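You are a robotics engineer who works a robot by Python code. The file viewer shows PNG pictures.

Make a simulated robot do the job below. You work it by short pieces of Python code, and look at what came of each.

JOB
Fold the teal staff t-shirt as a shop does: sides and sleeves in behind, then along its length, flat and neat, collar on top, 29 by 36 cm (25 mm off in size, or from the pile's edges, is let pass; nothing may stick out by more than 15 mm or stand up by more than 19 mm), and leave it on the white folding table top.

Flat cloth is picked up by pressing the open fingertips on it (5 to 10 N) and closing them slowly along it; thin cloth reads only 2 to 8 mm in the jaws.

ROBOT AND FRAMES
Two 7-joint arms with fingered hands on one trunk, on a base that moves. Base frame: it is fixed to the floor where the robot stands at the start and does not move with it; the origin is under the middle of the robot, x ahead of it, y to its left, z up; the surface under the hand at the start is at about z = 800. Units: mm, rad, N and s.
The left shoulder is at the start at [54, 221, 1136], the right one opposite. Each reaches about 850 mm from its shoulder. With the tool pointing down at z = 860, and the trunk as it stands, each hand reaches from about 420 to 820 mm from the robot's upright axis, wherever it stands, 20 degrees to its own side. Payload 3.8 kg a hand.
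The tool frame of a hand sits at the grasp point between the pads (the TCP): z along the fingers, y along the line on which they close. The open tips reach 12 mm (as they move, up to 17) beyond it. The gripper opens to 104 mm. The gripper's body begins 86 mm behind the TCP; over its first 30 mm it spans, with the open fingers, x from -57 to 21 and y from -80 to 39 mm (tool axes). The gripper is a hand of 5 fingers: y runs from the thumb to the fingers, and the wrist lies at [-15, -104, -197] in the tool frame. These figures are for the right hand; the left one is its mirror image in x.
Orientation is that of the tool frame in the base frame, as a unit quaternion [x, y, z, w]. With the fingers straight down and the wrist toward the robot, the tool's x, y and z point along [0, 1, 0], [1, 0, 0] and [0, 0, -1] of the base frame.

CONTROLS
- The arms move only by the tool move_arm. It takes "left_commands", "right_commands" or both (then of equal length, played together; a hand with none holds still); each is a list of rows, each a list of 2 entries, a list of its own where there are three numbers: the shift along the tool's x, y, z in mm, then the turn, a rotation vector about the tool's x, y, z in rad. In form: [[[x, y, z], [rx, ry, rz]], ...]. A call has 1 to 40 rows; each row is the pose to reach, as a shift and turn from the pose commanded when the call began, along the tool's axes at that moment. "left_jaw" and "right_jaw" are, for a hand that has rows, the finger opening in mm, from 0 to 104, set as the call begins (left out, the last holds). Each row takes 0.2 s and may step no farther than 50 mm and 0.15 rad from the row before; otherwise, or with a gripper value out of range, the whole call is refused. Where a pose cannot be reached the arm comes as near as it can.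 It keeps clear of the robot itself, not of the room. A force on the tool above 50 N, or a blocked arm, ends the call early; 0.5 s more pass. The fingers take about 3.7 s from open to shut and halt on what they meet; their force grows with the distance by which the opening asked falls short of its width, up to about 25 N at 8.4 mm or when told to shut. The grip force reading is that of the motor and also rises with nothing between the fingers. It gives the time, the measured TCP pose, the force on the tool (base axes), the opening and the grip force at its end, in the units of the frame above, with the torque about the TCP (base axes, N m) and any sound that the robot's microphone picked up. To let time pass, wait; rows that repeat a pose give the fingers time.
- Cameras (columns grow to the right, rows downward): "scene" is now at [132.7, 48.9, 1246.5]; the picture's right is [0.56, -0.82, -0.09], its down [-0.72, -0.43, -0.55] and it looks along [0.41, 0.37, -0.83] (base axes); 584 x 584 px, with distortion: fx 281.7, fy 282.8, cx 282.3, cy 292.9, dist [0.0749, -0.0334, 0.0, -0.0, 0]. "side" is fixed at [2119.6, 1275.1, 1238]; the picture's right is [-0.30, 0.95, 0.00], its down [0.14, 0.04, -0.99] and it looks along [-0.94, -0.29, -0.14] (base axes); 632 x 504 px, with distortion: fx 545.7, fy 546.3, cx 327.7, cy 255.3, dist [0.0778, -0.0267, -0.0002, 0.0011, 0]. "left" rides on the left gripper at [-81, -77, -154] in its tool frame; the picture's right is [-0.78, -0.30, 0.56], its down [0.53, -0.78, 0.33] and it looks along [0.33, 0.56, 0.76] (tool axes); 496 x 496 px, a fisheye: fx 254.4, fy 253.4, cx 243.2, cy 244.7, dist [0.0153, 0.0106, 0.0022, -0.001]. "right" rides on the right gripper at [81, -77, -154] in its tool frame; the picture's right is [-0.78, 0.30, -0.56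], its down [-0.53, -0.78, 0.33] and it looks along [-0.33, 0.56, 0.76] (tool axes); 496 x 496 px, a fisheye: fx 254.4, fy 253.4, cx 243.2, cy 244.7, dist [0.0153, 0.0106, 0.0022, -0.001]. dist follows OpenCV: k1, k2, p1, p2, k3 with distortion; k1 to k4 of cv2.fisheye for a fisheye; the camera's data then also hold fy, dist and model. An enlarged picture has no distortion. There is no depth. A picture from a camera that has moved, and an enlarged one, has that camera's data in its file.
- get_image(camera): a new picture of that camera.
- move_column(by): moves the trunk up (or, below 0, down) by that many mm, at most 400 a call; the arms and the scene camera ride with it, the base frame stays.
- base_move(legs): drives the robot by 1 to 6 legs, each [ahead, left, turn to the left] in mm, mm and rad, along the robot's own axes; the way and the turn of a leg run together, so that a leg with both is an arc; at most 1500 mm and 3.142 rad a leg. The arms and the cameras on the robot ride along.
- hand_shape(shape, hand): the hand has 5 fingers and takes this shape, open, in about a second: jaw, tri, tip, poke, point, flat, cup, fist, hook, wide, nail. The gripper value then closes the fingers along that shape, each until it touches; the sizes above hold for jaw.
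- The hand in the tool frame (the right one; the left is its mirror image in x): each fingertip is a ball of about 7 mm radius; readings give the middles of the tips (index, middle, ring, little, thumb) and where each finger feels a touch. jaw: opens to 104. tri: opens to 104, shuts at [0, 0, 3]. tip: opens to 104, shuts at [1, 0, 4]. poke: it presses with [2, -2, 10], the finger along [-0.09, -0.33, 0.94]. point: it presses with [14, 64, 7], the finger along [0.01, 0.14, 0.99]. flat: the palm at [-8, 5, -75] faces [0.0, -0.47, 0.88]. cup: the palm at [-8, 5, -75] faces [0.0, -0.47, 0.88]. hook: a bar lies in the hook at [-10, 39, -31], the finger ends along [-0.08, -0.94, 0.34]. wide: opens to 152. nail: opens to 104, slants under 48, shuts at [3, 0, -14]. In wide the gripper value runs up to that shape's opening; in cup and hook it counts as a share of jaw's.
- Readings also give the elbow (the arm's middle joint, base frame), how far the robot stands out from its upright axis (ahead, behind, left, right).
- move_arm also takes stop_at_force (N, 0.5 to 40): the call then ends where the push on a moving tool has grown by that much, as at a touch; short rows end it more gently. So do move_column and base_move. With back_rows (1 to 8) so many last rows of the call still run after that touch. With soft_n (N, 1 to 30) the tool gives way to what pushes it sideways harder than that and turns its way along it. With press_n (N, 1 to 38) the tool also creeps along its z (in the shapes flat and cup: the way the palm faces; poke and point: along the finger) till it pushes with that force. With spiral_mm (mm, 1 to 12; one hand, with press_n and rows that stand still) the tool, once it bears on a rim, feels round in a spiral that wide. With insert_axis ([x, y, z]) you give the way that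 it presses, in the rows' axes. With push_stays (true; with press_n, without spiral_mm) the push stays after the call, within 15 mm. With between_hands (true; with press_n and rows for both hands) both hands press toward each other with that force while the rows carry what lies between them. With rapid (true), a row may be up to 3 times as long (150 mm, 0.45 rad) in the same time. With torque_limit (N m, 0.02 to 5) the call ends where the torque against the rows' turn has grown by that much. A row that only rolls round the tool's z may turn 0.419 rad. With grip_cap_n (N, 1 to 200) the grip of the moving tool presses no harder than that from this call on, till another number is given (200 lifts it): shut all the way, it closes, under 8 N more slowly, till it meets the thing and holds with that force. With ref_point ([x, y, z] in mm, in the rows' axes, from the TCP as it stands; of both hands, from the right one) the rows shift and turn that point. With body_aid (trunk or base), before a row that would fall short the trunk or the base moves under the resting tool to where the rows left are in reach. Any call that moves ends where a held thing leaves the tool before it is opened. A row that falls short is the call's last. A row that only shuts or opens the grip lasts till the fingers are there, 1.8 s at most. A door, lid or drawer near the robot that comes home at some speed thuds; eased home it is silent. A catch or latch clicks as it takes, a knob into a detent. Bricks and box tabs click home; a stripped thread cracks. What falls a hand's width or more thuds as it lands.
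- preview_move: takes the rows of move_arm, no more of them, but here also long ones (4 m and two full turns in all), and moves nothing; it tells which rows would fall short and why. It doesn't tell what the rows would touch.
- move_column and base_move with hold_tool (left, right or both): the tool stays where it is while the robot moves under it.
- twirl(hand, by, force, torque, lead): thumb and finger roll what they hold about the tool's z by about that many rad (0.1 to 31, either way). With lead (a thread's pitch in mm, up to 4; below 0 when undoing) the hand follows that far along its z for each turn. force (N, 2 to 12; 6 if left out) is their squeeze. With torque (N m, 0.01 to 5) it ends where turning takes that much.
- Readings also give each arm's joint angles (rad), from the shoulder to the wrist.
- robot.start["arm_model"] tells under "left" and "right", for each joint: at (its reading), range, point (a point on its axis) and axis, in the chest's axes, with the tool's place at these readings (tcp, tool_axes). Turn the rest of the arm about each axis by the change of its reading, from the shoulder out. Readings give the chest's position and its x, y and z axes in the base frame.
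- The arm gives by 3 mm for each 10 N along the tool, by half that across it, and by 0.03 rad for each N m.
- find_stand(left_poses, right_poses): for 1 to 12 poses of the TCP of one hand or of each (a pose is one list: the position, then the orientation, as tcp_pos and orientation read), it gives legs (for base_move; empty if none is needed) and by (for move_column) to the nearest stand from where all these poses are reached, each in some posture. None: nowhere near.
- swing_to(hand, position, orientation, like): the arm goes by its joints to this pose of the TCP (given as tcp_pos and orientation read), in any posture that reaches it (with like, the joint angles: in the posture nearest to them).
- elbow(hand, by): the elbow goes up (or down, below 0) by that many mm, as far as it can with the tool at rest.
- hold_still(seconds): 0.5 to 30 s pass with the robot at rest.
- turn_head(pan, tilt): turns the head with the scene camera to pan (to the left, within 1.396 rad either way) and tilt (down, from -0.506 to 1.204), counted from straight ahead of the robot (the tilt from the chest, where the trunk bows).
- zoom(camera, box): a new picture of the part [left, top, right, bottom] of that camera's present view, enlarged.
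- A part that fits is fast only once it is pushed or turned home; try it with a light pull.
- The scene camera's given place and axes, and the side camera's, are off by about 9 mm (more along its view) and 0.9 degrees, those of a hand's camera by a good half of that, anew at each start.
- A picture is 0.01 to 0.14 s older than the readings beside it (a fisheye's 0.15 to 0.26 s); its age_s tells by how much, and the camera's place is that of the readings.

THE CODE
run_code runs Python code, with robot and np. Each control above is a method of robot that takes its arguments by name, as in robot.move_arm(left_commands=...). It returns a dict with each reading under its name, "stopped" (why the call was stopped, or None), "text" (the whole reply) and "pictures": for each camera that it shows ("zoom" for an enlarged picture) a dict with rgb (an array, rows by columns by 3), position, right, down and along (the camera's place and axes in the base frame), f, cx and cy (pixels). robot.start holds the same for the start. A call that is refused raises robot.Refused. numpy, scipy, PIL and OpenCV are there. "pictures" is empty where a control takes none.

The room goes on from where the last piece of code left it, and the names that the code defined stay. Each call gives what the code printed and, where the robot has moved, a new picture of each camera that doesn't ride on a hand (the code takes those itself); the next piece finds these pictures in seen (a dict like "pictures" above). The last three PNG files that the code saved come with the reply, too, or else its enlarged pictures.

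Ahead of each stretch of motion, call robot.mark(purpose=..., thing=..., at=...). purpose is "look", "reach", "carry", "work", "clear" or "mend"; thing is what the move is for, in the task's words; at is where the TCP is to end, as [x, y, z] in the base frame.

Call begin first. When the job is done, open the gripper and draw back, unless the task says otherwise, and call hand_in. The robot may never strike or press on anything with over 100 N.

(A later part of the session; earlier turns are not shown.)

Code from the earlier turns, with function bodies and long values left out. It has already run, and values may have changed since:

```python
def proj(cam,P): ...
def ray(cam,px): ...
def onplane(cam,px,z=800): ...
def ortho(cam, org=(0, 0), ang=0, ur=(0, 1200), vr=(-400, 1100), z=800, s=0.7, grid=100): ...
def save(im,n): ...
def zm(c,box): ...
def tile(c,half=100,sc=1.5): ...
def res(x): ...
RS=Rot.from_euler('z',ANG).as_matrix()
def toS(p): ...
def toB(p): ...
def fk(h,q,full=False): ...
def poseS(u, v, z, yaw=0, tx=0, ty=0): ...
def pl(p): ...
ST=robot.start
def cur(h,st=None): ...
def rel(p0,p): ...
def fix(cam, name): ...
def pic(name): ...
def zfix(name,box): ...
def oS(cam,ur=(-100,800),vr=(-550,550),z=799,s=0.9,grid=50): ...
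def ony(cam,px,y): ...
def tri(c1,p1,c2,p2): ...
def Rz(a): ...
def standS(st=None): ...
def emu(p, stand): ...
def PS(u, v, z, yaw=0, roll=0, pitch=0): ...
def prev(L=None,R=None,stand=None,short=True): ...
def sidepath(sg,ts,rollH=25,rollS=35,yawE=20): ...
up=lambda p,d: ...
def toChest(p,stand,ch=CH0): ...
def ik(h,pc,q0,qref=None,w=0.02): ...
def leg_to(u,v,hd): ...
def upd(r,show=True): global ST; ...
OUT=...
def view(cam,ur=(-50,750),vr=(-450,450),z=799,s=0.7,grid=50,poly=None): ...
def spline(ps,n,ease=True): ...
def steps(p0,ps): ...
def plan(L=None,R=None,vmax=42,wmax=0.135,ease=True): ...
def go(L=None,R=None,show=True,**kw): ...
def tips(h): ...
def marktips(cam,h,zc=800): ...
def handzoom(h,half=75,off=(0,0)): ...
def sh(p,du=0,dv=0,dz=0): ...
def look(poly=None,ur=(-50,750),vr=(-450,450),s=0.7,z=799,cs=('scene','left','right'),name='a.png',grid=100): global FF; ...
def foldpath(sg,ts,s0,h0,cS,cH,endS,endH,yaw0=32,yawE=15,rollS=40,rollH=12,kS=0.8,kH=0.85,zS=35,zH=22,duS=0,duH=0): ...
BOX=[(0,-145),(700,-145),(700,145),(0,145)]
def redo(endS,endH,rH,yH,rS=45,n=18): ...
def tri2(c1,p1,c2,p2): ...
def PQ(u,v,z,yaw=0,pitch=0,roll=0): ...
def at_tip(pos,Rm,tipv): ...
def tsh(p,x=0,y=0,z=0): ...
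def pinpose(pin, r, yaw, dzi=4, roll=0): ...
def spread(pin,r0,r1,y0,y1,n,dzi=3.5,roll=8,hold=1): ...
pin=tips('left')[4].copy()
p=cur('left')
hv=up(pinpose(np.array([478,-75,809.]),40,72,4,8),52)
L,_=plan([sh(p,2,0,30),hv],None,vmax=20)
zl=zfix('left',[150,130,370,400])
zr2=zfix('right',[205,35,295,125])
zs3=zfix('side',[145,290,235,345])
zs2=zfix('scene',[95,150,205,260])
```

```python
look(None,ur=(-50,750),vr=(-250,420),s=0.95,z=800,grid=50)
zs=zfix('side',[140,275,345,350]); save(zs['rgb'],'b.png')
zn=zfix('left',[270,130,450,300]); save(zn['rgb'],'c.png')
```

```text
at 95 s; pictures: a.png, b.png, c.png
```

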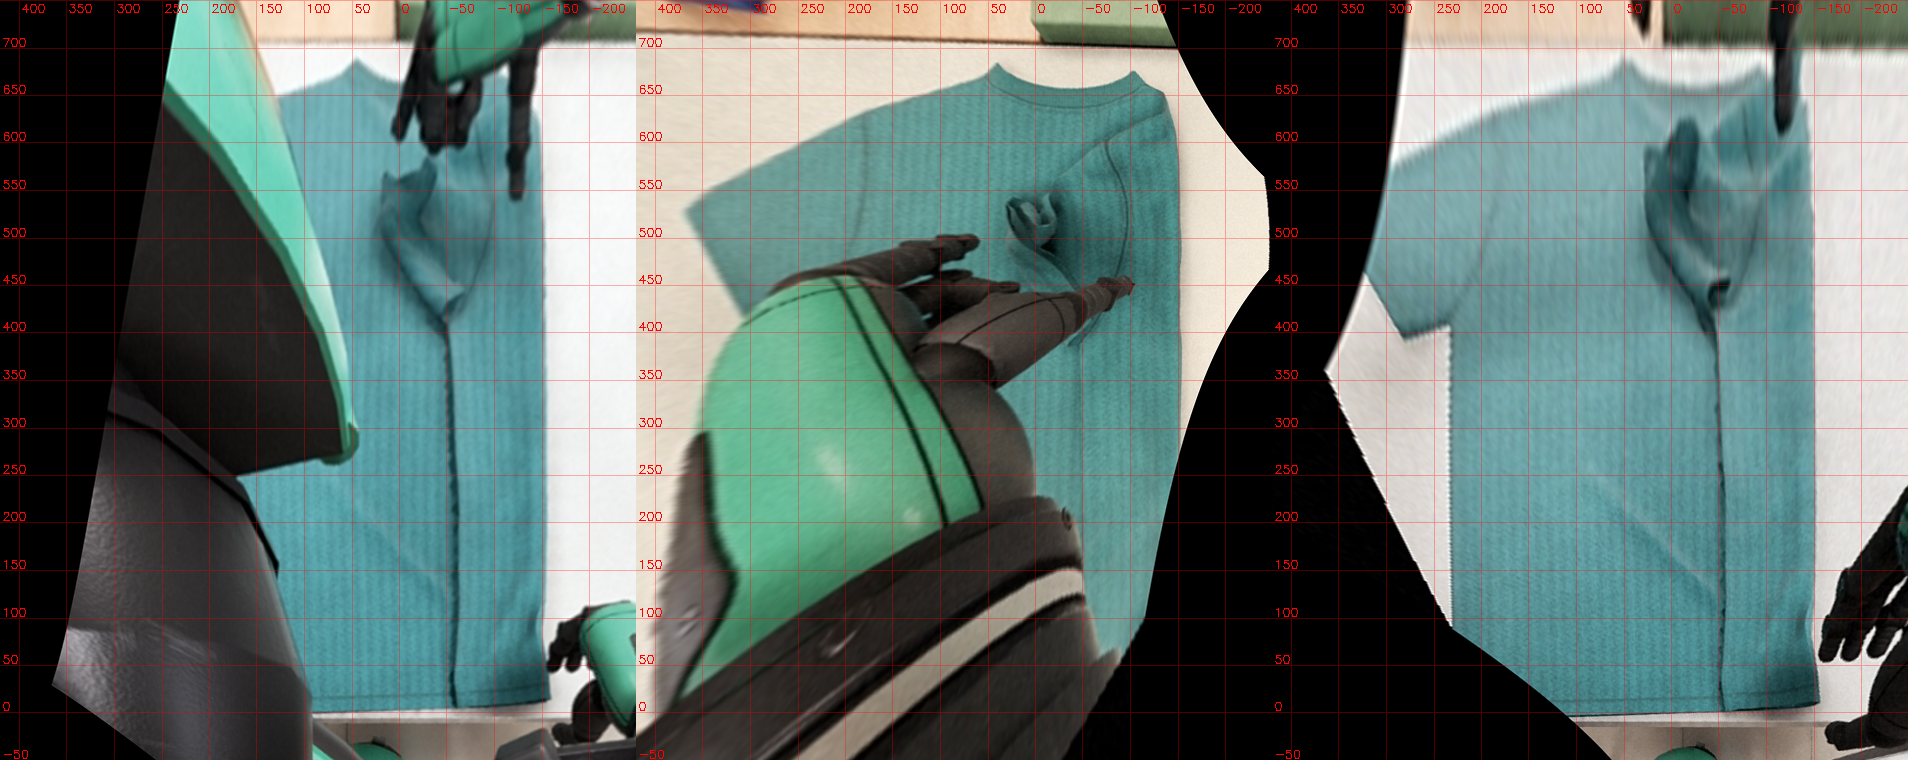

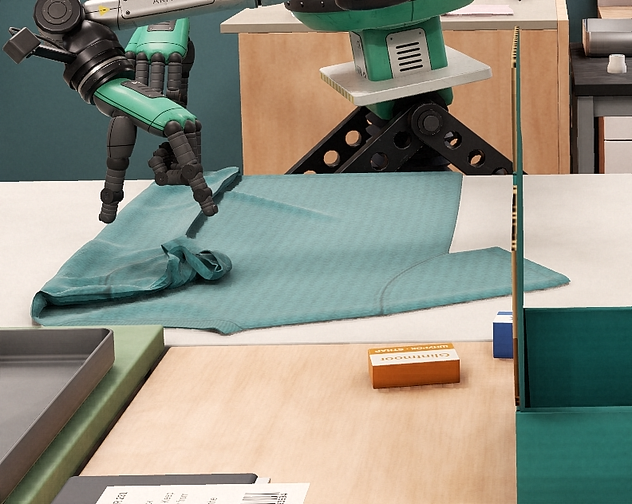

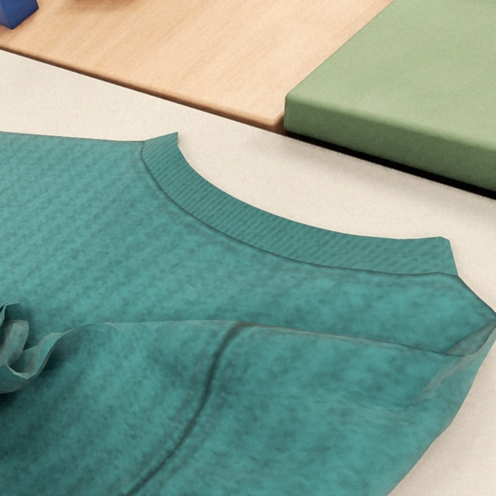

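```python
za=zfix('scene',[108,192,158,242]); zb=zfix('right',[232,52,272,92]); zc=zfix('left',[225,205,305,295]); zd=zfix('side',[185,303,225,335])
save(np.hstack([za['rgb'][:504],zd['rgb']]),'a.png'); save(np.hstack([zb['rgb'],zc['rgb']]),'b.png')
print('top',tri2(zs2,(215,279),zr2,(301,172)),tri2(zs2,(215,279),zl,(292,218)))
print('corner',tri2(zs2,(211,348),zr2,(257,208)),tri2(zs2,(211,348),zl,(233,248)))
print('ear',tri2(zs2,(100,330),zr2,(230,126)),tri2(zs2,(100,330),zl,(262,181)))
print('low corner',tri2(zs2,(387,386),zr2,(279,327)))
```

```text
top (array([488.4, -32.4, 848.7]), np.float64(5.7)) (array([530.3, -36.3, 824.4]), np.float64(4.3))
corner (array([497.5, -19.4, 817.2]), np.float64(1.0)) (array([492. , -18.6, 821. ]), np.float64(0.4))
ear (array([533.5,  14.8, 823. ]), np.float64(3.0)) (array([537.8,  12. , 818.8]), np.float64(4.8))
low corner (array([425.7, -65. , 813.5]), np.float64(2.6))
at 95 s; pictures: a.png, b.png
```

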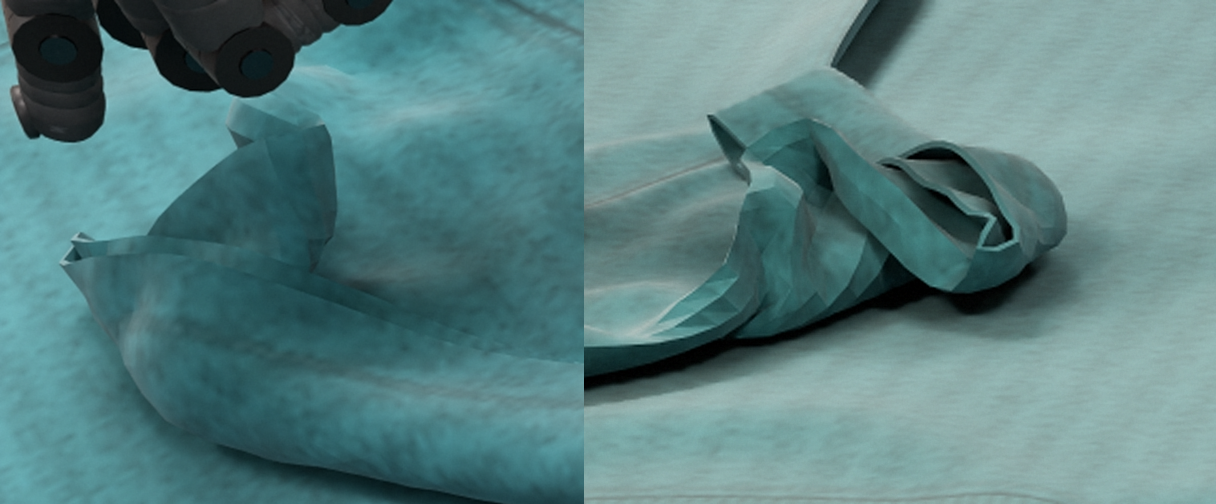

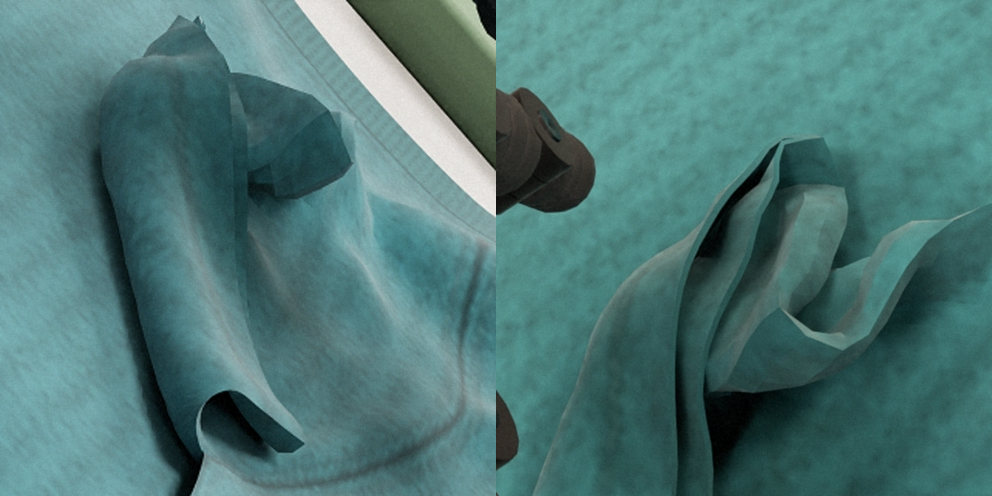

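```python
robot.mark(purpose='mend',thing="t-shirt's right sleeve corner",at=list(map(float,toB([515,-27,819]))))
r=upd(robot.hand_shape(shape='tri',hand='left'),False); print(ST['left_fingertips'])
L,_=plan([PS(505,-38,866,30,3),PS(516,-27,850,0,0)],None,vmax=20,wmax=0.13)
print(len(L),prev(L,None))
r=go(L+[L[-1]]*2,None,left_jaw=50)
print(ST['left_fingertips'],tips('left'))
zl=handzoom('left',70,(10,20)); zb=zfix('right',[220,30,290,100]); zd=zfix('side',[175,293,235,341]); za=zfix('scene',[100,175,170,245])
save(np.hstack([marktips(zl,'left',816),marktips(zb,'left',816)]),'a.png'); save(np.hstack([marktips(za,'left',816)[:504],marktips(zd,'left',816)]),'b.png')
```

```text
[[-7.7, 56.0, 3.6], [9.9, 54.8, 5.1], [24.8, -7.1, -55.4], [35.4, -9.0, -61.8], [0.0, -59.4, 0.6]]
13 every row is in reach
t 99.3 stopped None stand [-209.9  107.2  -72.8]
left [516.3 -26.9 849.9] F [0.1, -0.1, 0.3] w 49.3 g 0.0 q [ 0.87  1.92 -1.21  1.83  0.98 -0.96  1.6 ]
right [  -9.3 -139.9  880. ] F [0.2, 0.1, -0.9] w 43.8 g 0.1 q [ 1.44  0.42 -1.54  2.2  -2.15  1.09 -2.58]
  > left_mean force: [0.1, 0.01, 0.11]
  > right_mean force: [0.2, 0.12, -0.82]
[[-7.6, 31.7, 3.3], [9.4, 31.5, 4.1], [24.6, -6.9, -55.6], [36.9, -8.8, -61.5], [0.0, -32.7, 2.9]] [[547.97 -34.45 846.51]
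 [547.73 -17.45 845.72]
 [509.47  -2.36 905.53]
 [507.56   9.94 911.44]
 [483.56 -26.99 847.09]]
at 99 s; pictures: scene, side, a.png, b.png
```

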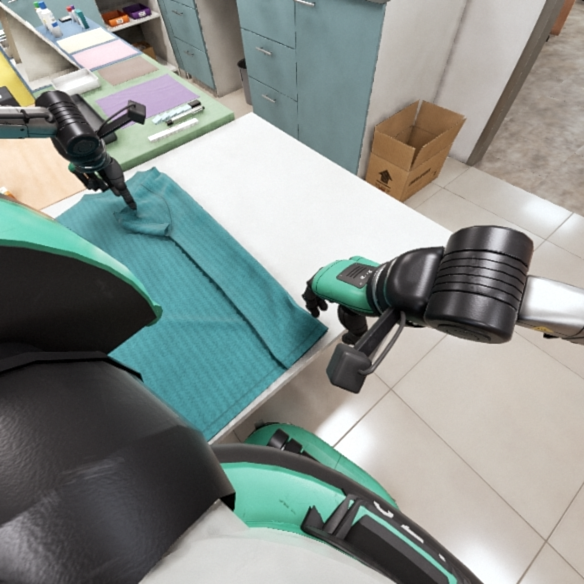

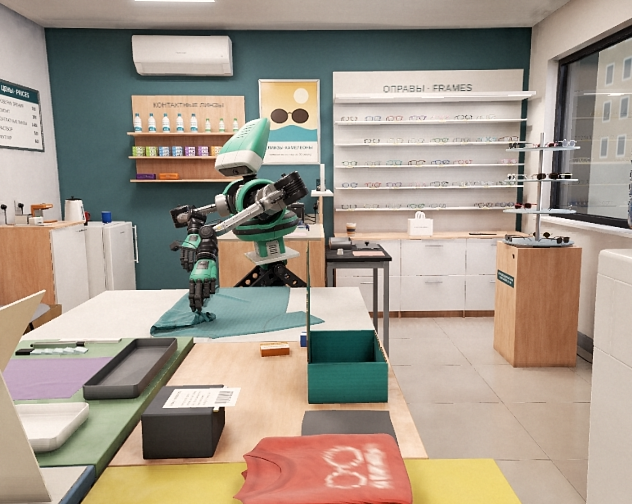

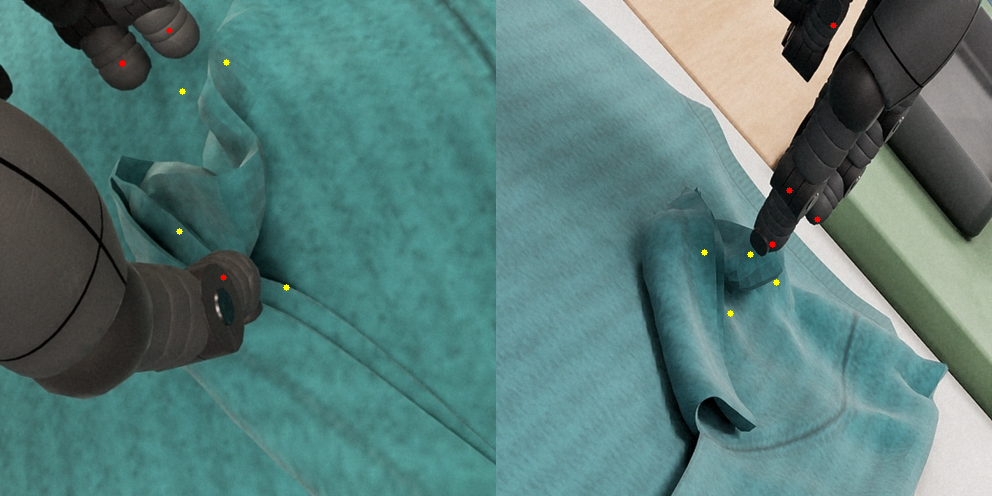

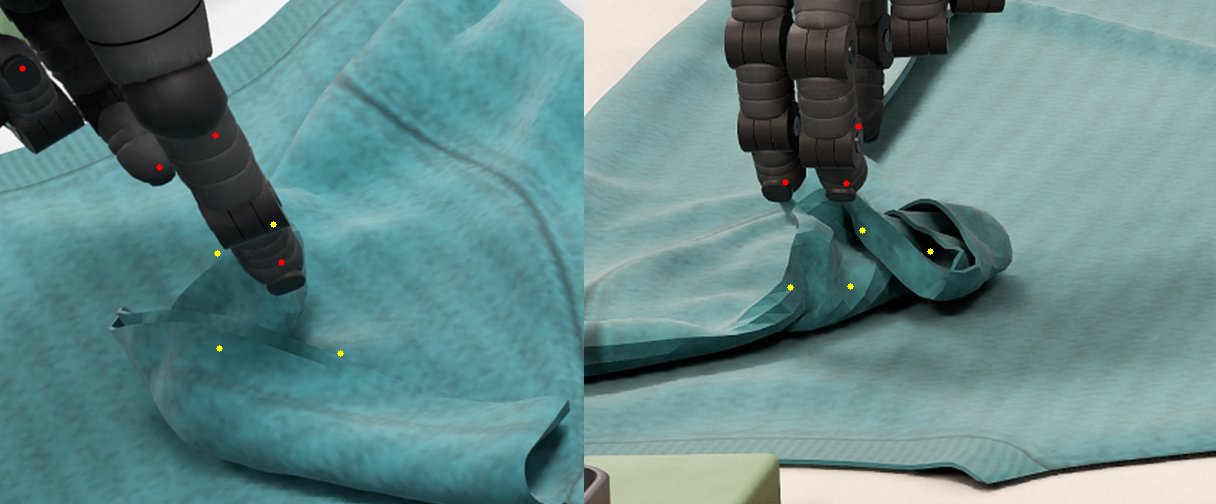

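```python
L,_=plan([PS(516,-28,838,20,0),PS(516,-28,819.5,20,0)],None,vmax=12,wmax=0.1)
r=go(L,None)
zl=handzoom('left',60); a=zl['rgb']
r=go([cur('left')]*9,None,left_jaw=0)
print(ST['left_fingertips'])
zl=handzoom('left',60); b=zl['rgb']
p=cur('left')
r=go(spline([p,sh(p,2,-6,38)],4)+[sh(p,2,-6,38)]*2,None)
zl=handzoom('left',90,(10,20)); save(np.hstack([a,b,zl['rgb']]),'a.png')
zb=zfix('right',[215,20,305,120]); zd=zfix('side',[150,285,230,343]); save(np.hstack([zb['rgb'],zd['rgb'][:496]]),'b.png')
```

```text
t 101.4 stopped None stand [-209.9  107.2  -72.8]
left [516.1 -28.2 819.5] F [0.1, -0.1, 0.2] w 49.3 g 0.0 q [ 0.85  1.77 -1.17  1.73  0.96 -1.21  1.9 ]
right [  -9.3 -139.9  880.1] F [0.2, 0.1, -0.8] w 43.8 g 0.1 q [ 1.44  0.42 -1.54  2.2  -2.15  1.09 -2.58]
t 105.5 stopped None stand [-209.9  107.2  -72.8]
left [516.2 -28.1 819.8] F [0.2, -0.1, 0.4] w 0.0 g 25.0 q [ 0.85  1.77 -1.17  1.73  0.96 -1.21  1.9 ]
right [  -9.4 -139.8  880.1] F [0.3, 0.2, -0.8] w 43.8 g 0.0 q [ 1.44  0.42 -1.54  2.2  -2.15  1.09 -2.58]
  > left_mean force: [0.04, 0.02, 0.35]
  > right_mean force: [0.24, 0.15, -0.85]
[[-8.8, 2.9, 4.1], [9.8, 1.9, 4.4], [25.2, -4.4, -64.8], [36.8, -5.2, -70.0], [-0.2, -11.0, 2.5]]
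t 106.8 stopped None stand [-209.9  107.2  -72.8]
left [517.6 -33.8 858.1] F [0.1, 0.1, -0.2] w 0.0 g 24.9 q [ 0.88  1.8  -1.1   1.76  1.   -1.28  1.83]
right [  -9.3 -139.7  880.1] F [0.3, 0.3, -0.9] w 43.8 g 0.1 q [ 1.44  0.42 -1.54  2.2  -2.15  1.09 -2.58]
  > left_mean force: [0.15, 0.06, 0.05]
  > right_mean force: [0.29, 0.19, -0.85]
at 107 s; pictures: scene, side, a.png, b.png
```

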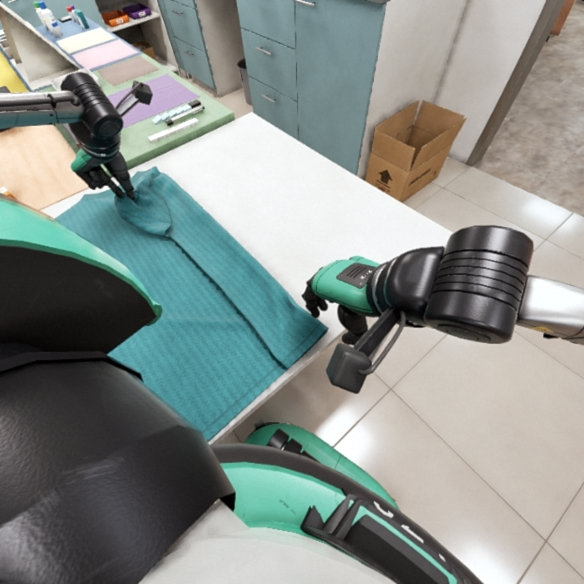

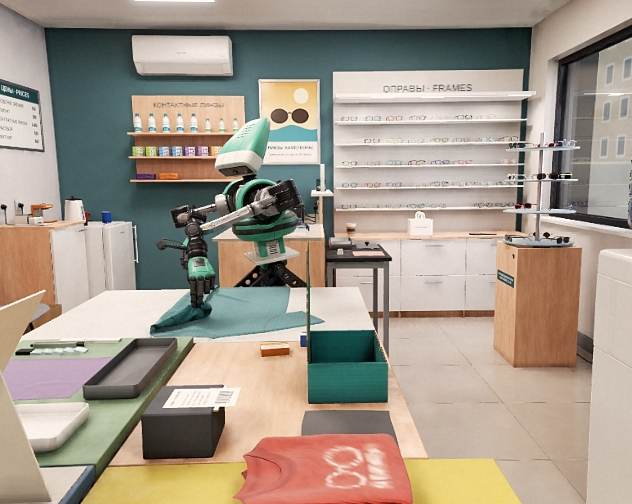

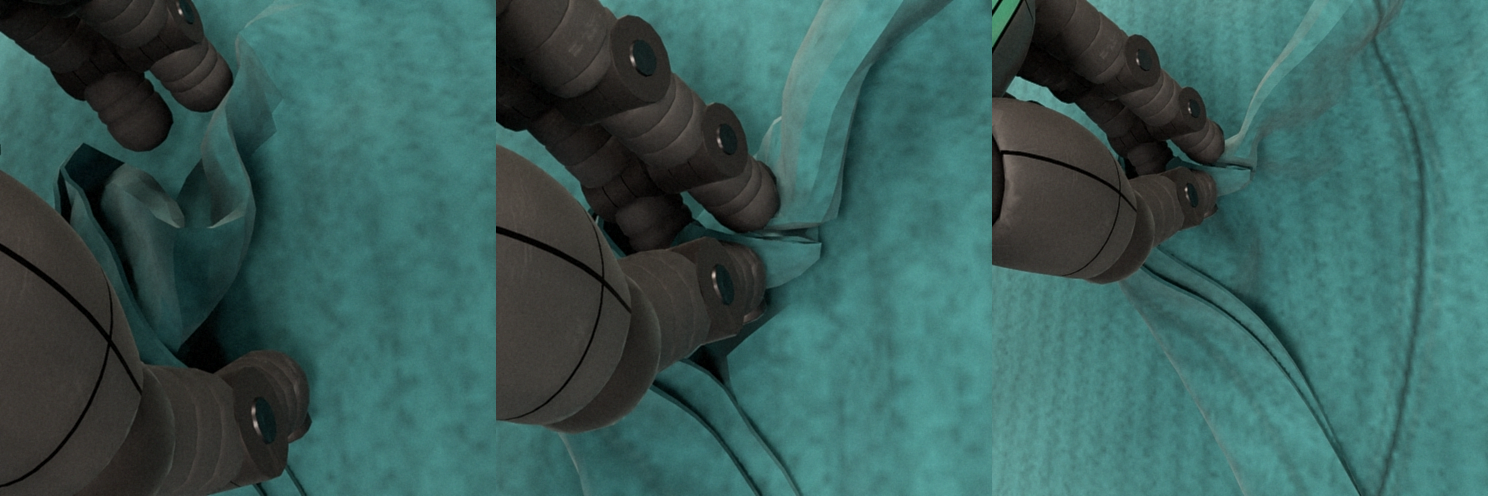

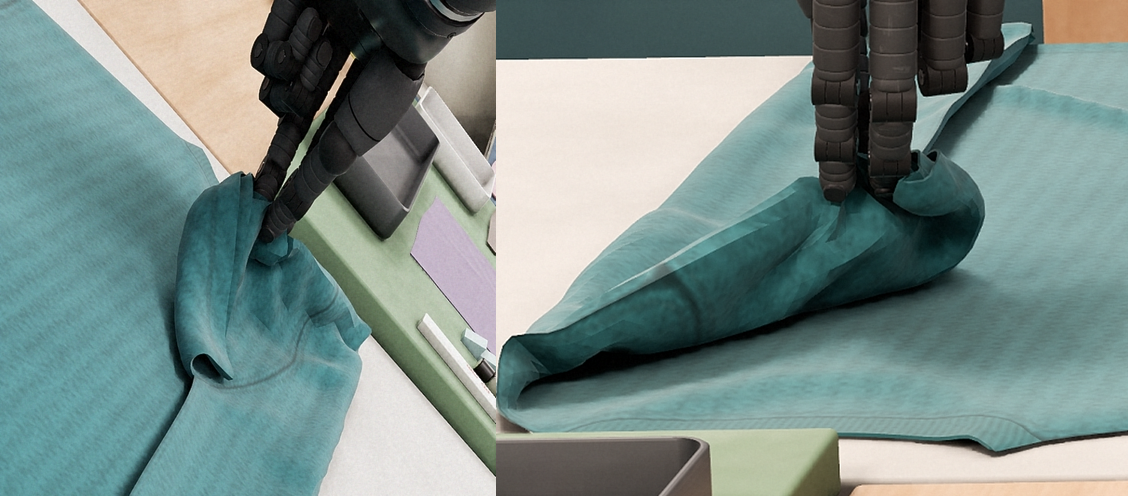

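```python
L,_=plan([PS(535,-62,900,12,0),PS(560,-135,945,0,-5)],None,vmax=20)
print(prev(L+[PS(580,-220,925,-20,-10),PS(588,-270,875,-30,-10)],None))
robot.mark(purpose='mend',thing="t-shirt's right sleeve",at=list(map(float,L[-1][0])))
r=go(L+[L[-1]],None)
zl=zfix('left',[170,200,400,480]); zb=zfix('right',[215,10,325,130]); save(np.hstack([zl['rgb'],zb['rgb']]),'a.png')
zd=zfix('side',[120,250,240,346]); za=zfix('scene',[100,100,250,250]); save(np.hstack([za['rgb'][:504],zd['rgb']]),'b.png')
```

```text
every row is in reach
t 109.6 stopped None stand [-209.9  107.2  -72.8]
left [ 560.  -135.3  944.1] F [-0.3, 0.1, -0.1] w 0.0 g 24.8 q [ 1.03  1.46 -0.78  1.41  0.86 -1.48  1.17]
right [  -9.3 -139.7  880.1] F [0.3, 0.3, -0.8] w 43.8 g 0.0 q [ 1.44  0.42 -1.54  2.2  -2.15  1.09 -2.58]
at 110 s; pictures: scene, side, a.png, b.png
```

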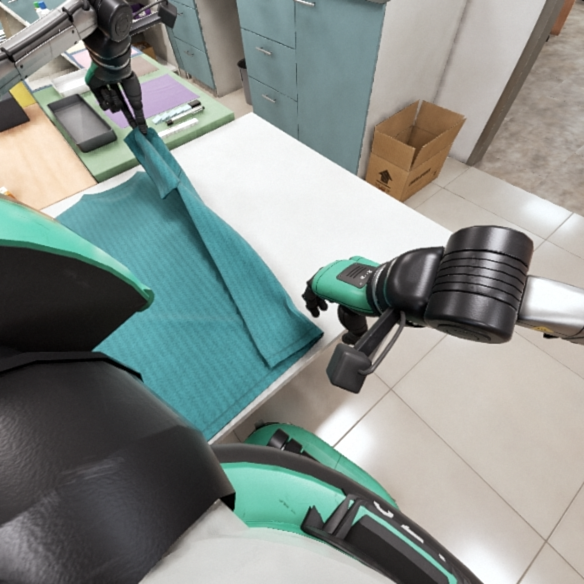

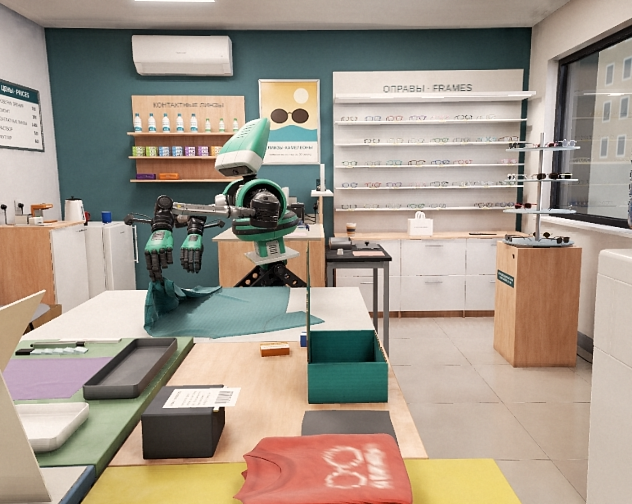

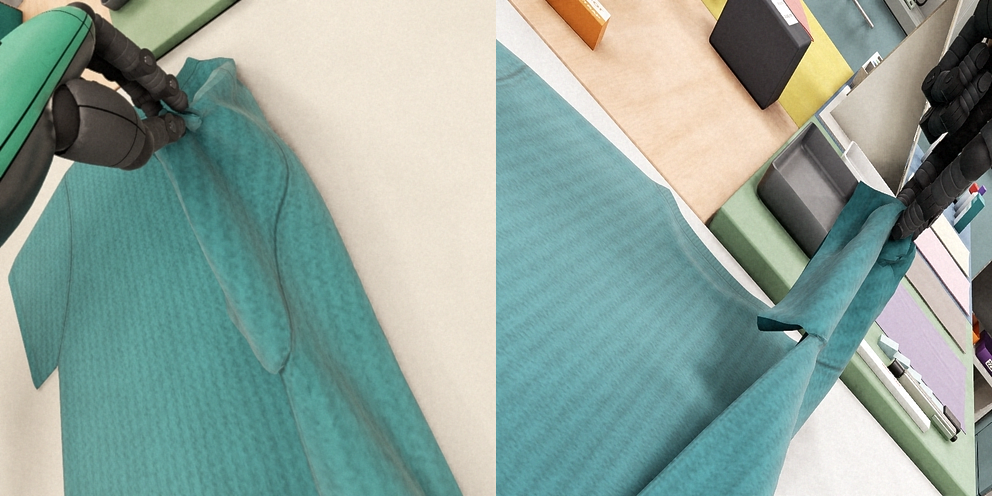

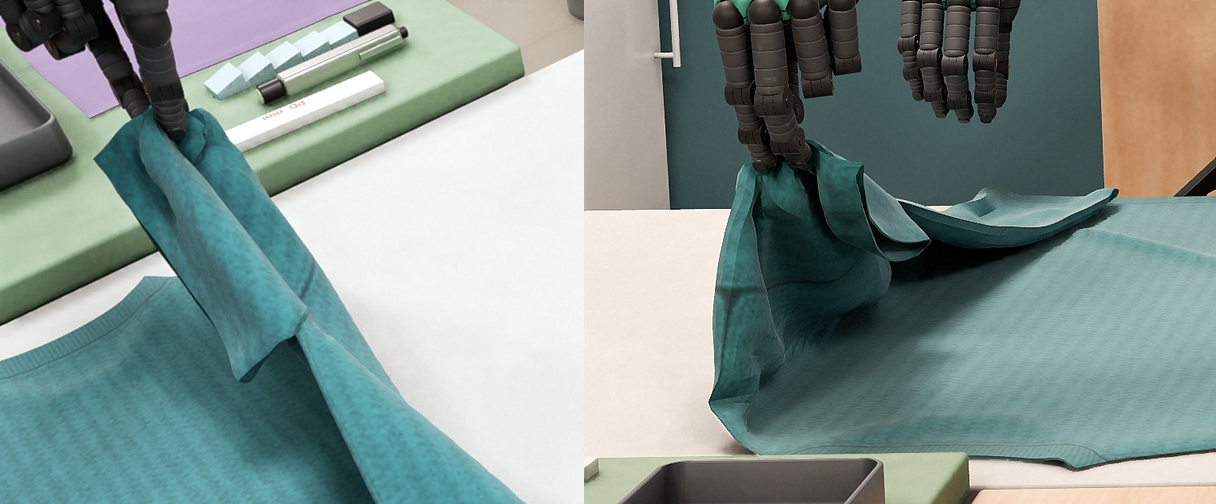

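```python
look(None,ur=(-50,750),vr=(-250,420),s=0.95,z=800,grid=50)
zd=zfix('side',[135,300,235,345]); save(zd['rgb'],'b.png')
def onu(cam,px,u):
    d=RS.T@ray(cam,px); p=toS(cam['position']); return (p+d*(u-p[0])/d[0]).round(1)
zd0=zfix('side',[120,250,240,346])
for px in [(125,402),(165,453),(490,469)]: print(px,onu(zd0,px,655),toS(onplane(zd0,px,799)).round())
print('cuff top corner',tri2(za,(95,159),zd0,(279,165)),'low corner',tri2(za,(243,381),zd0,(346,241)),'armpit',tri2(za,(298,335),zd0,(315,205)))
```

```text
(125, 402) [ 655.  -149.4  828.6] [ 547. -184.  799.]
(165, 453) [ 655.  -130.   800.6] [ 649. -132.  799.]
(490, 469) [655.   40.2 789.2] [688.  46. 799.]
cuff top corner (array([558.8, -87.5, 935.8]), np.float64(0.8)) low corner (array([435.2, -82.2, 865.5]), np.float64(0.5)) armpit (array([ 413.7, -110. ,  885.8]), np.float64(10.5))
at 110 s; pictures: a.png, b.png
```

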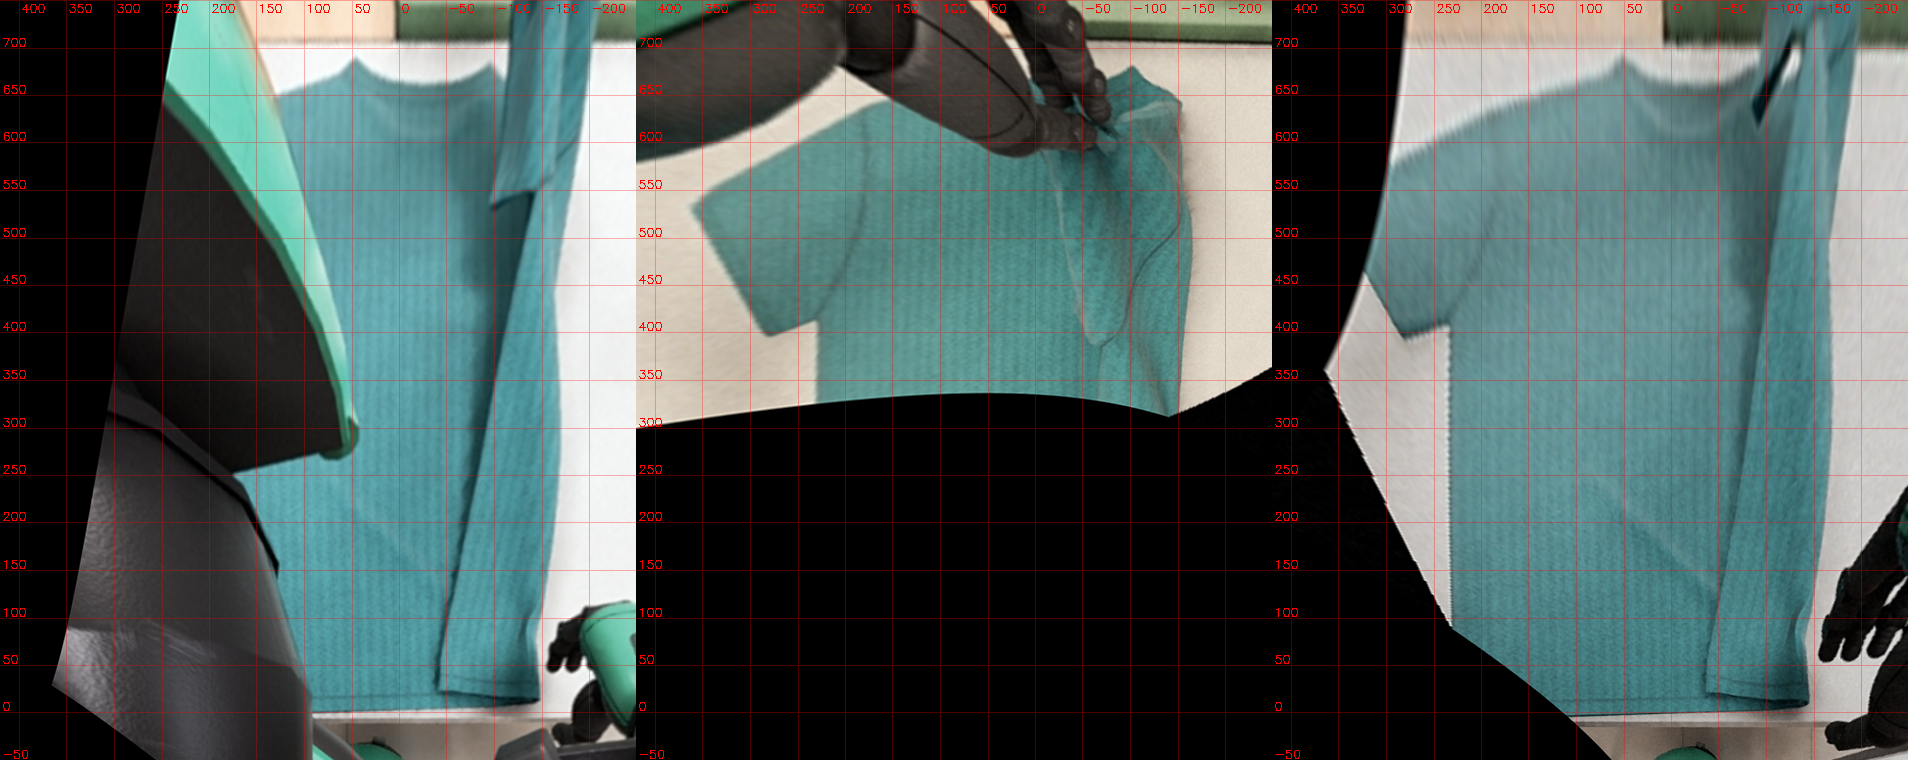

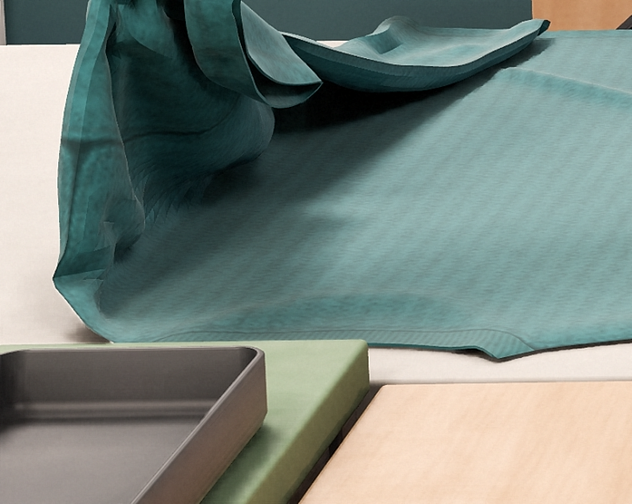

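```python
L,_=plan([PS(552,-172,928,-3,-5),PS(544,-205,900,-6,-5)],None,vmax=16)
r=go(L+[L[-1]],None)
zd=zfix('side',[110,265,230,355]); za=zfix('scene',[110,100,260,250]); save(np.hstack([za['rgb'][:504],zd['rgb']]),'b.png')
look(None,ur=(-50,750),vr=(-280,200),s=0.95,z=800,grid=50)
```

```text
t 111.5 stopped None stand [-209.9  107.2  -72.8]
left [ 544.3 -205.2  900.5] F [0.1, 0.4, 0.2] w 0.0 g 24.8 q [ 1.1   1.25 -0.86  1.29  0.74 -1.42  1.13]
right [  -9.3 -140.   880. ] F [0.3, 0.1, -0.7] w 43.8 g 0.0 q [ 1.44  0.42 -1.54  2.2  -2.15  1.09 -2.58]
at 112 s; pictures: scene, side, b.png, a.png
```

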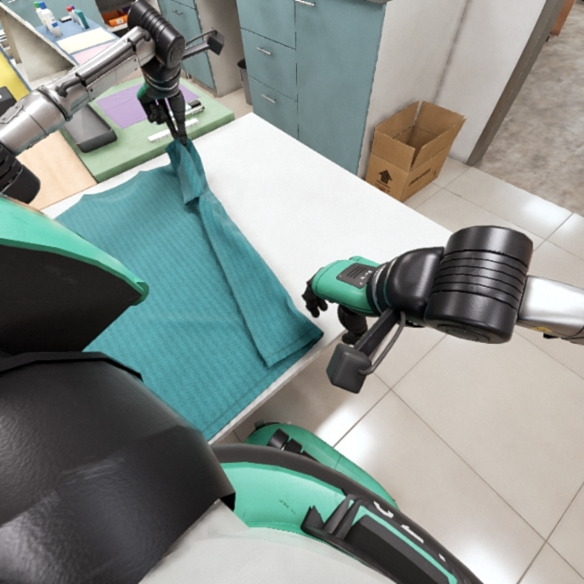

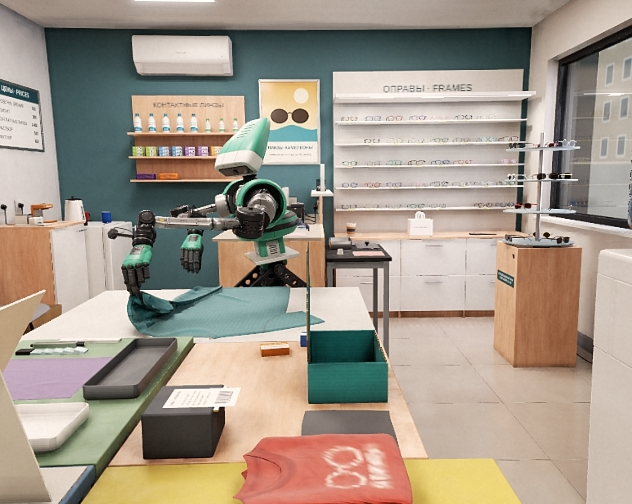

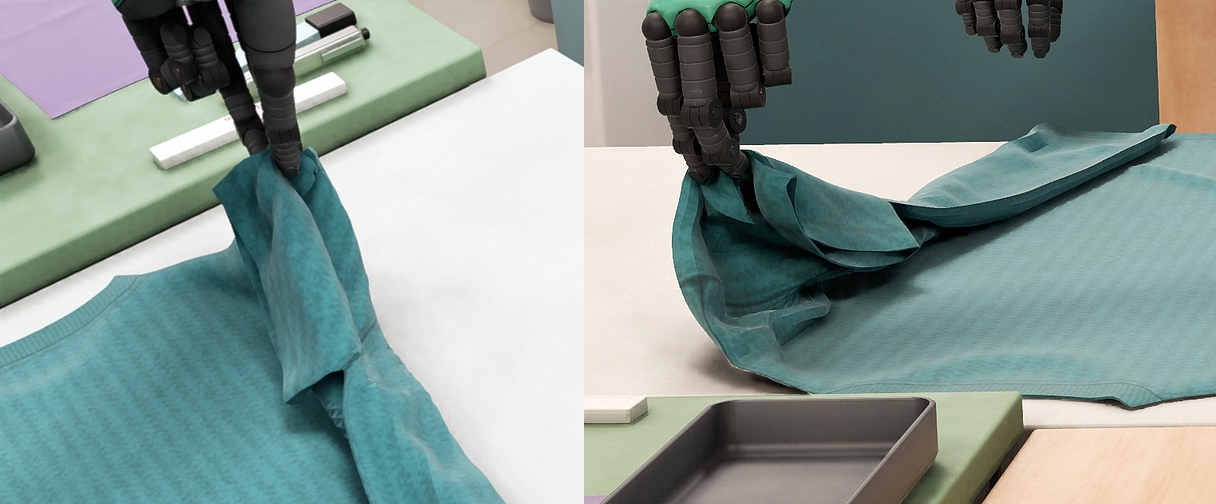

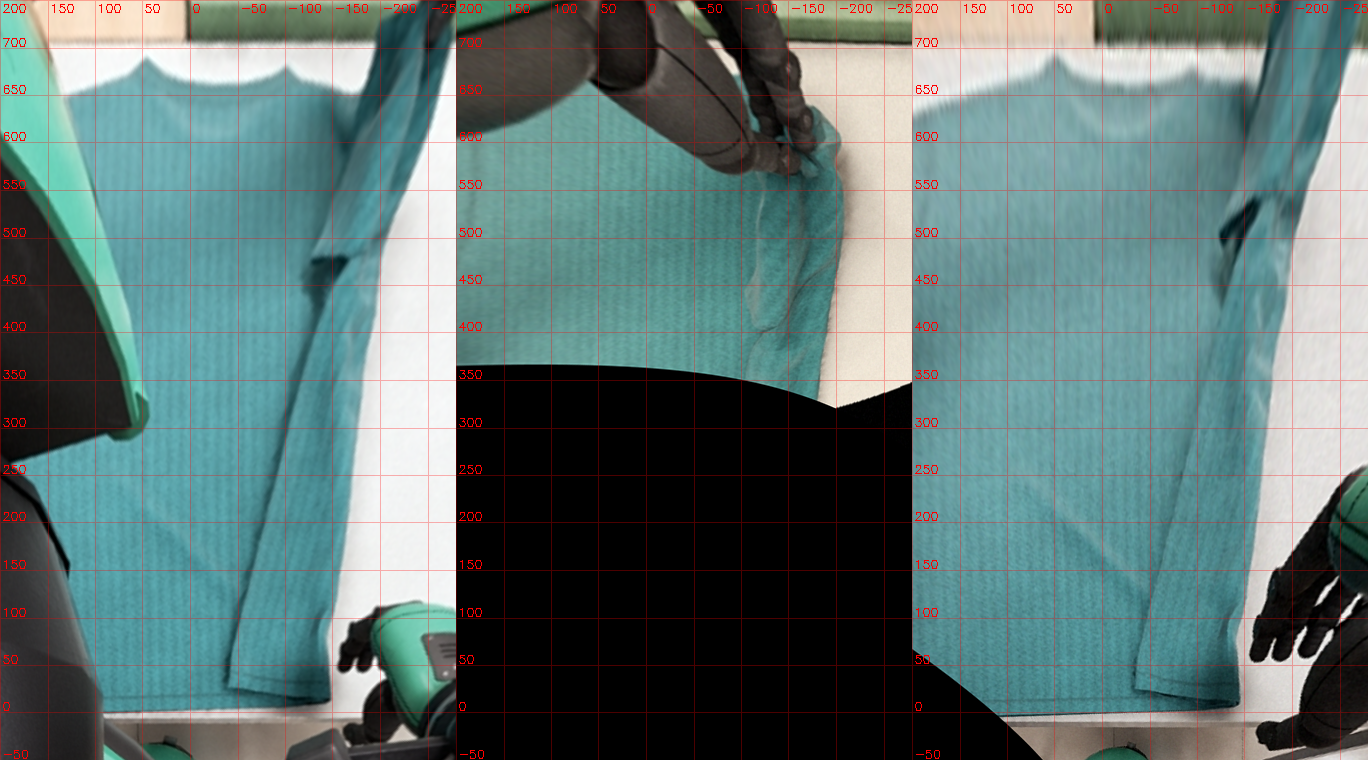

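```python
L,_=plan([PS(551,-160,922,0,0),PS(558,-105,905,6,5),PS(563,-62,866,10,10)],None,vmax=18)
robot.mark(purpose='work',thing="t-shirt's right sleeve",at=list(map(float,L[-1][0])))
r=go(L+[L[-1]],None)
zd=zfix('side',[130,270,240,353]); za=zfix('scene',[95,130,235,270]); save(np.hstack([za['rgb'][:504],zd['rgb']]),'b.png')
look(None,ur=(-50,750),vr=(-280,200),s=0.95,z=803,grid=50)
```

```text
t 114.9 stopped None stand [-209.9  107.2  -72.8]
left [562.9 -61.3 866.3] F [-0.4, -0.1, 0.0] w 0.0 g 25.0 q [ 0.83  1.83 -1.1   1.64  1.02 -0.94  1.72]
right [  -9.4 -139.8  880.1] F [0.4, 0.0, -0.7] w 43.8 g 0.1 q [ 1.44  0.42 -1.54  2.2  -2.15  1.09 -2.58]
at 118 s; pictures: scene, side, b.png, a.png
```

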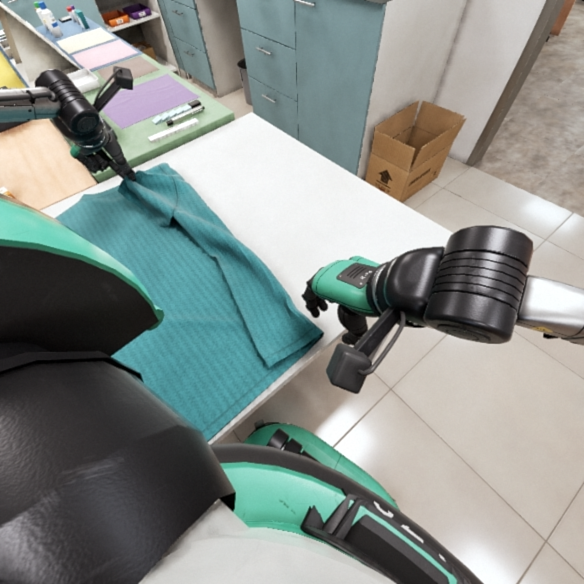

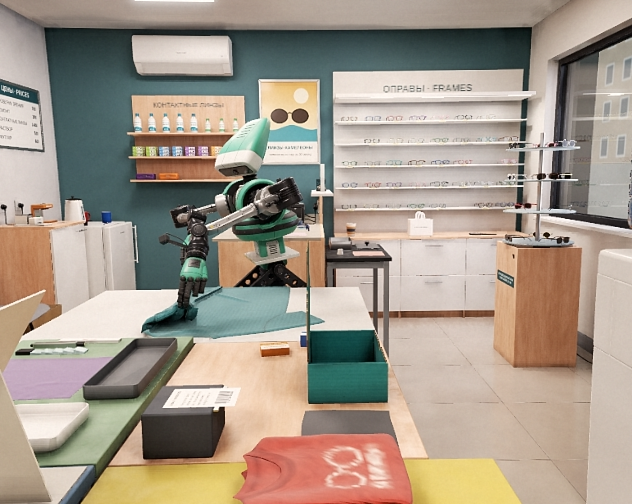

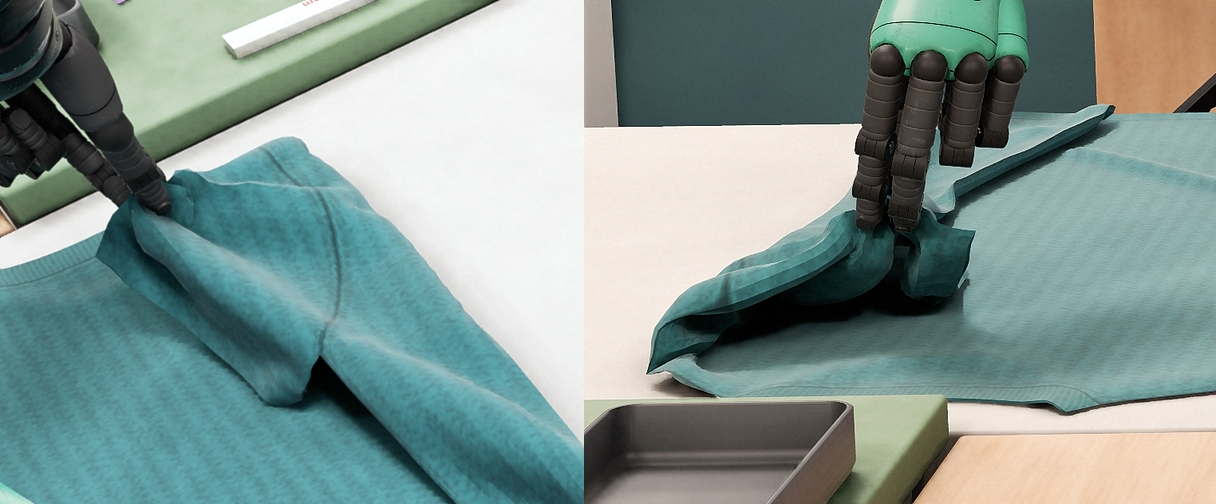

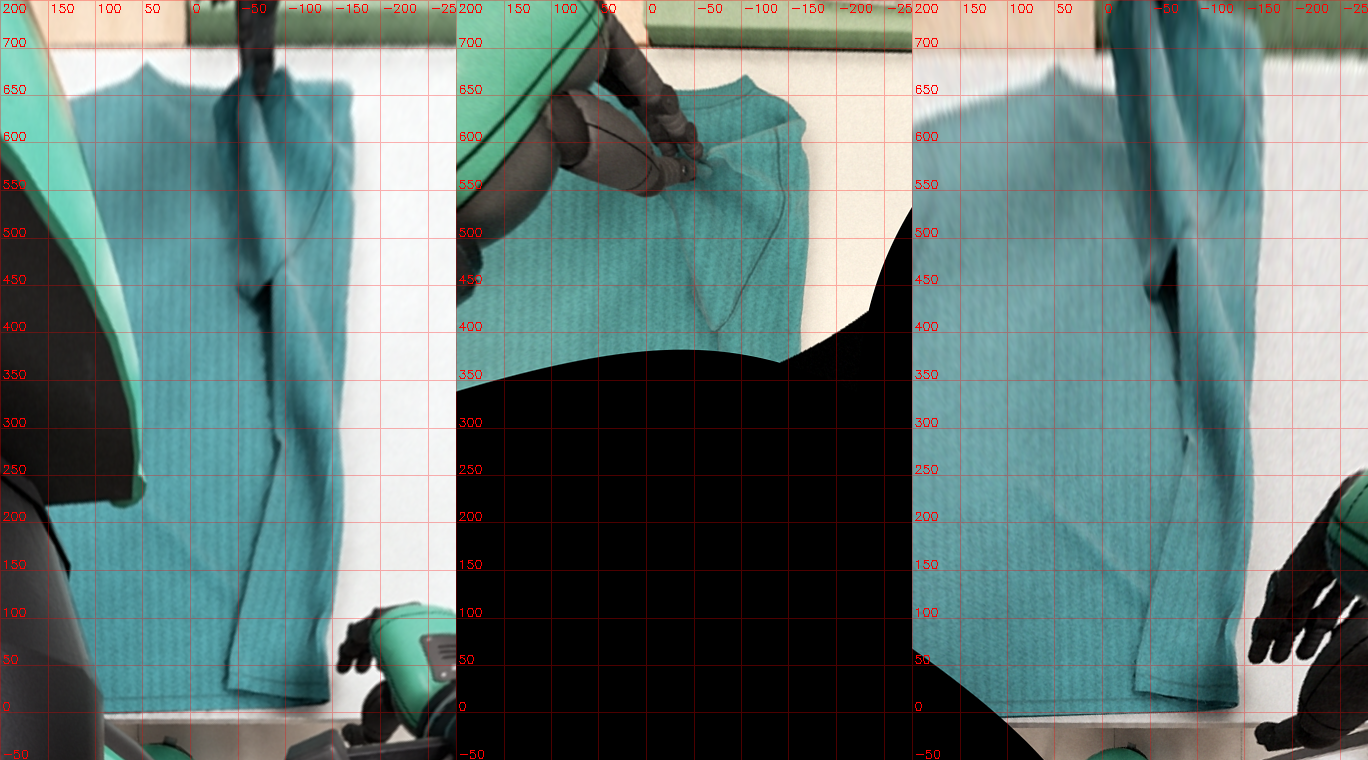

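```python
L,_=plan([PS(561,-48,862,10,-22),PS(560,-41,843,10,-38)],None,vmax=10,wmax=0.12)
print(prev(L,None))
r=go(L+[L[-1]],None)
zd=zfix('side',[130,270,240,353]); za=zfix('scene',[95,130,235,270]); save(np.hstack([za['rgb'][:504],zd['rgb']]),'b.png')
look(None,ur=(-50,750),vr=(-280,200),s=0.95,z=803,grid=50)
```

```text
every row is in reach
t 123.2 stopped None stand [-209.9  107.2  -72.8]
left [560.2 -41.4 842.6] F [0.3, 0.5, 0.5] w 0.0 g 25.4 q [ 0.98  1.22 -0.92  1.1   0.56 -1.76  1.03]
right [  -9.3 -139.7  880.1] F [0.4, 0.1, -0.7] w 43.8 g 0.0 q [ 1.44  0.42 -1.54  2.2  -2.15  1.09 -2.58]
at 123 s; pictures: scene, side, b.png, a.png
```

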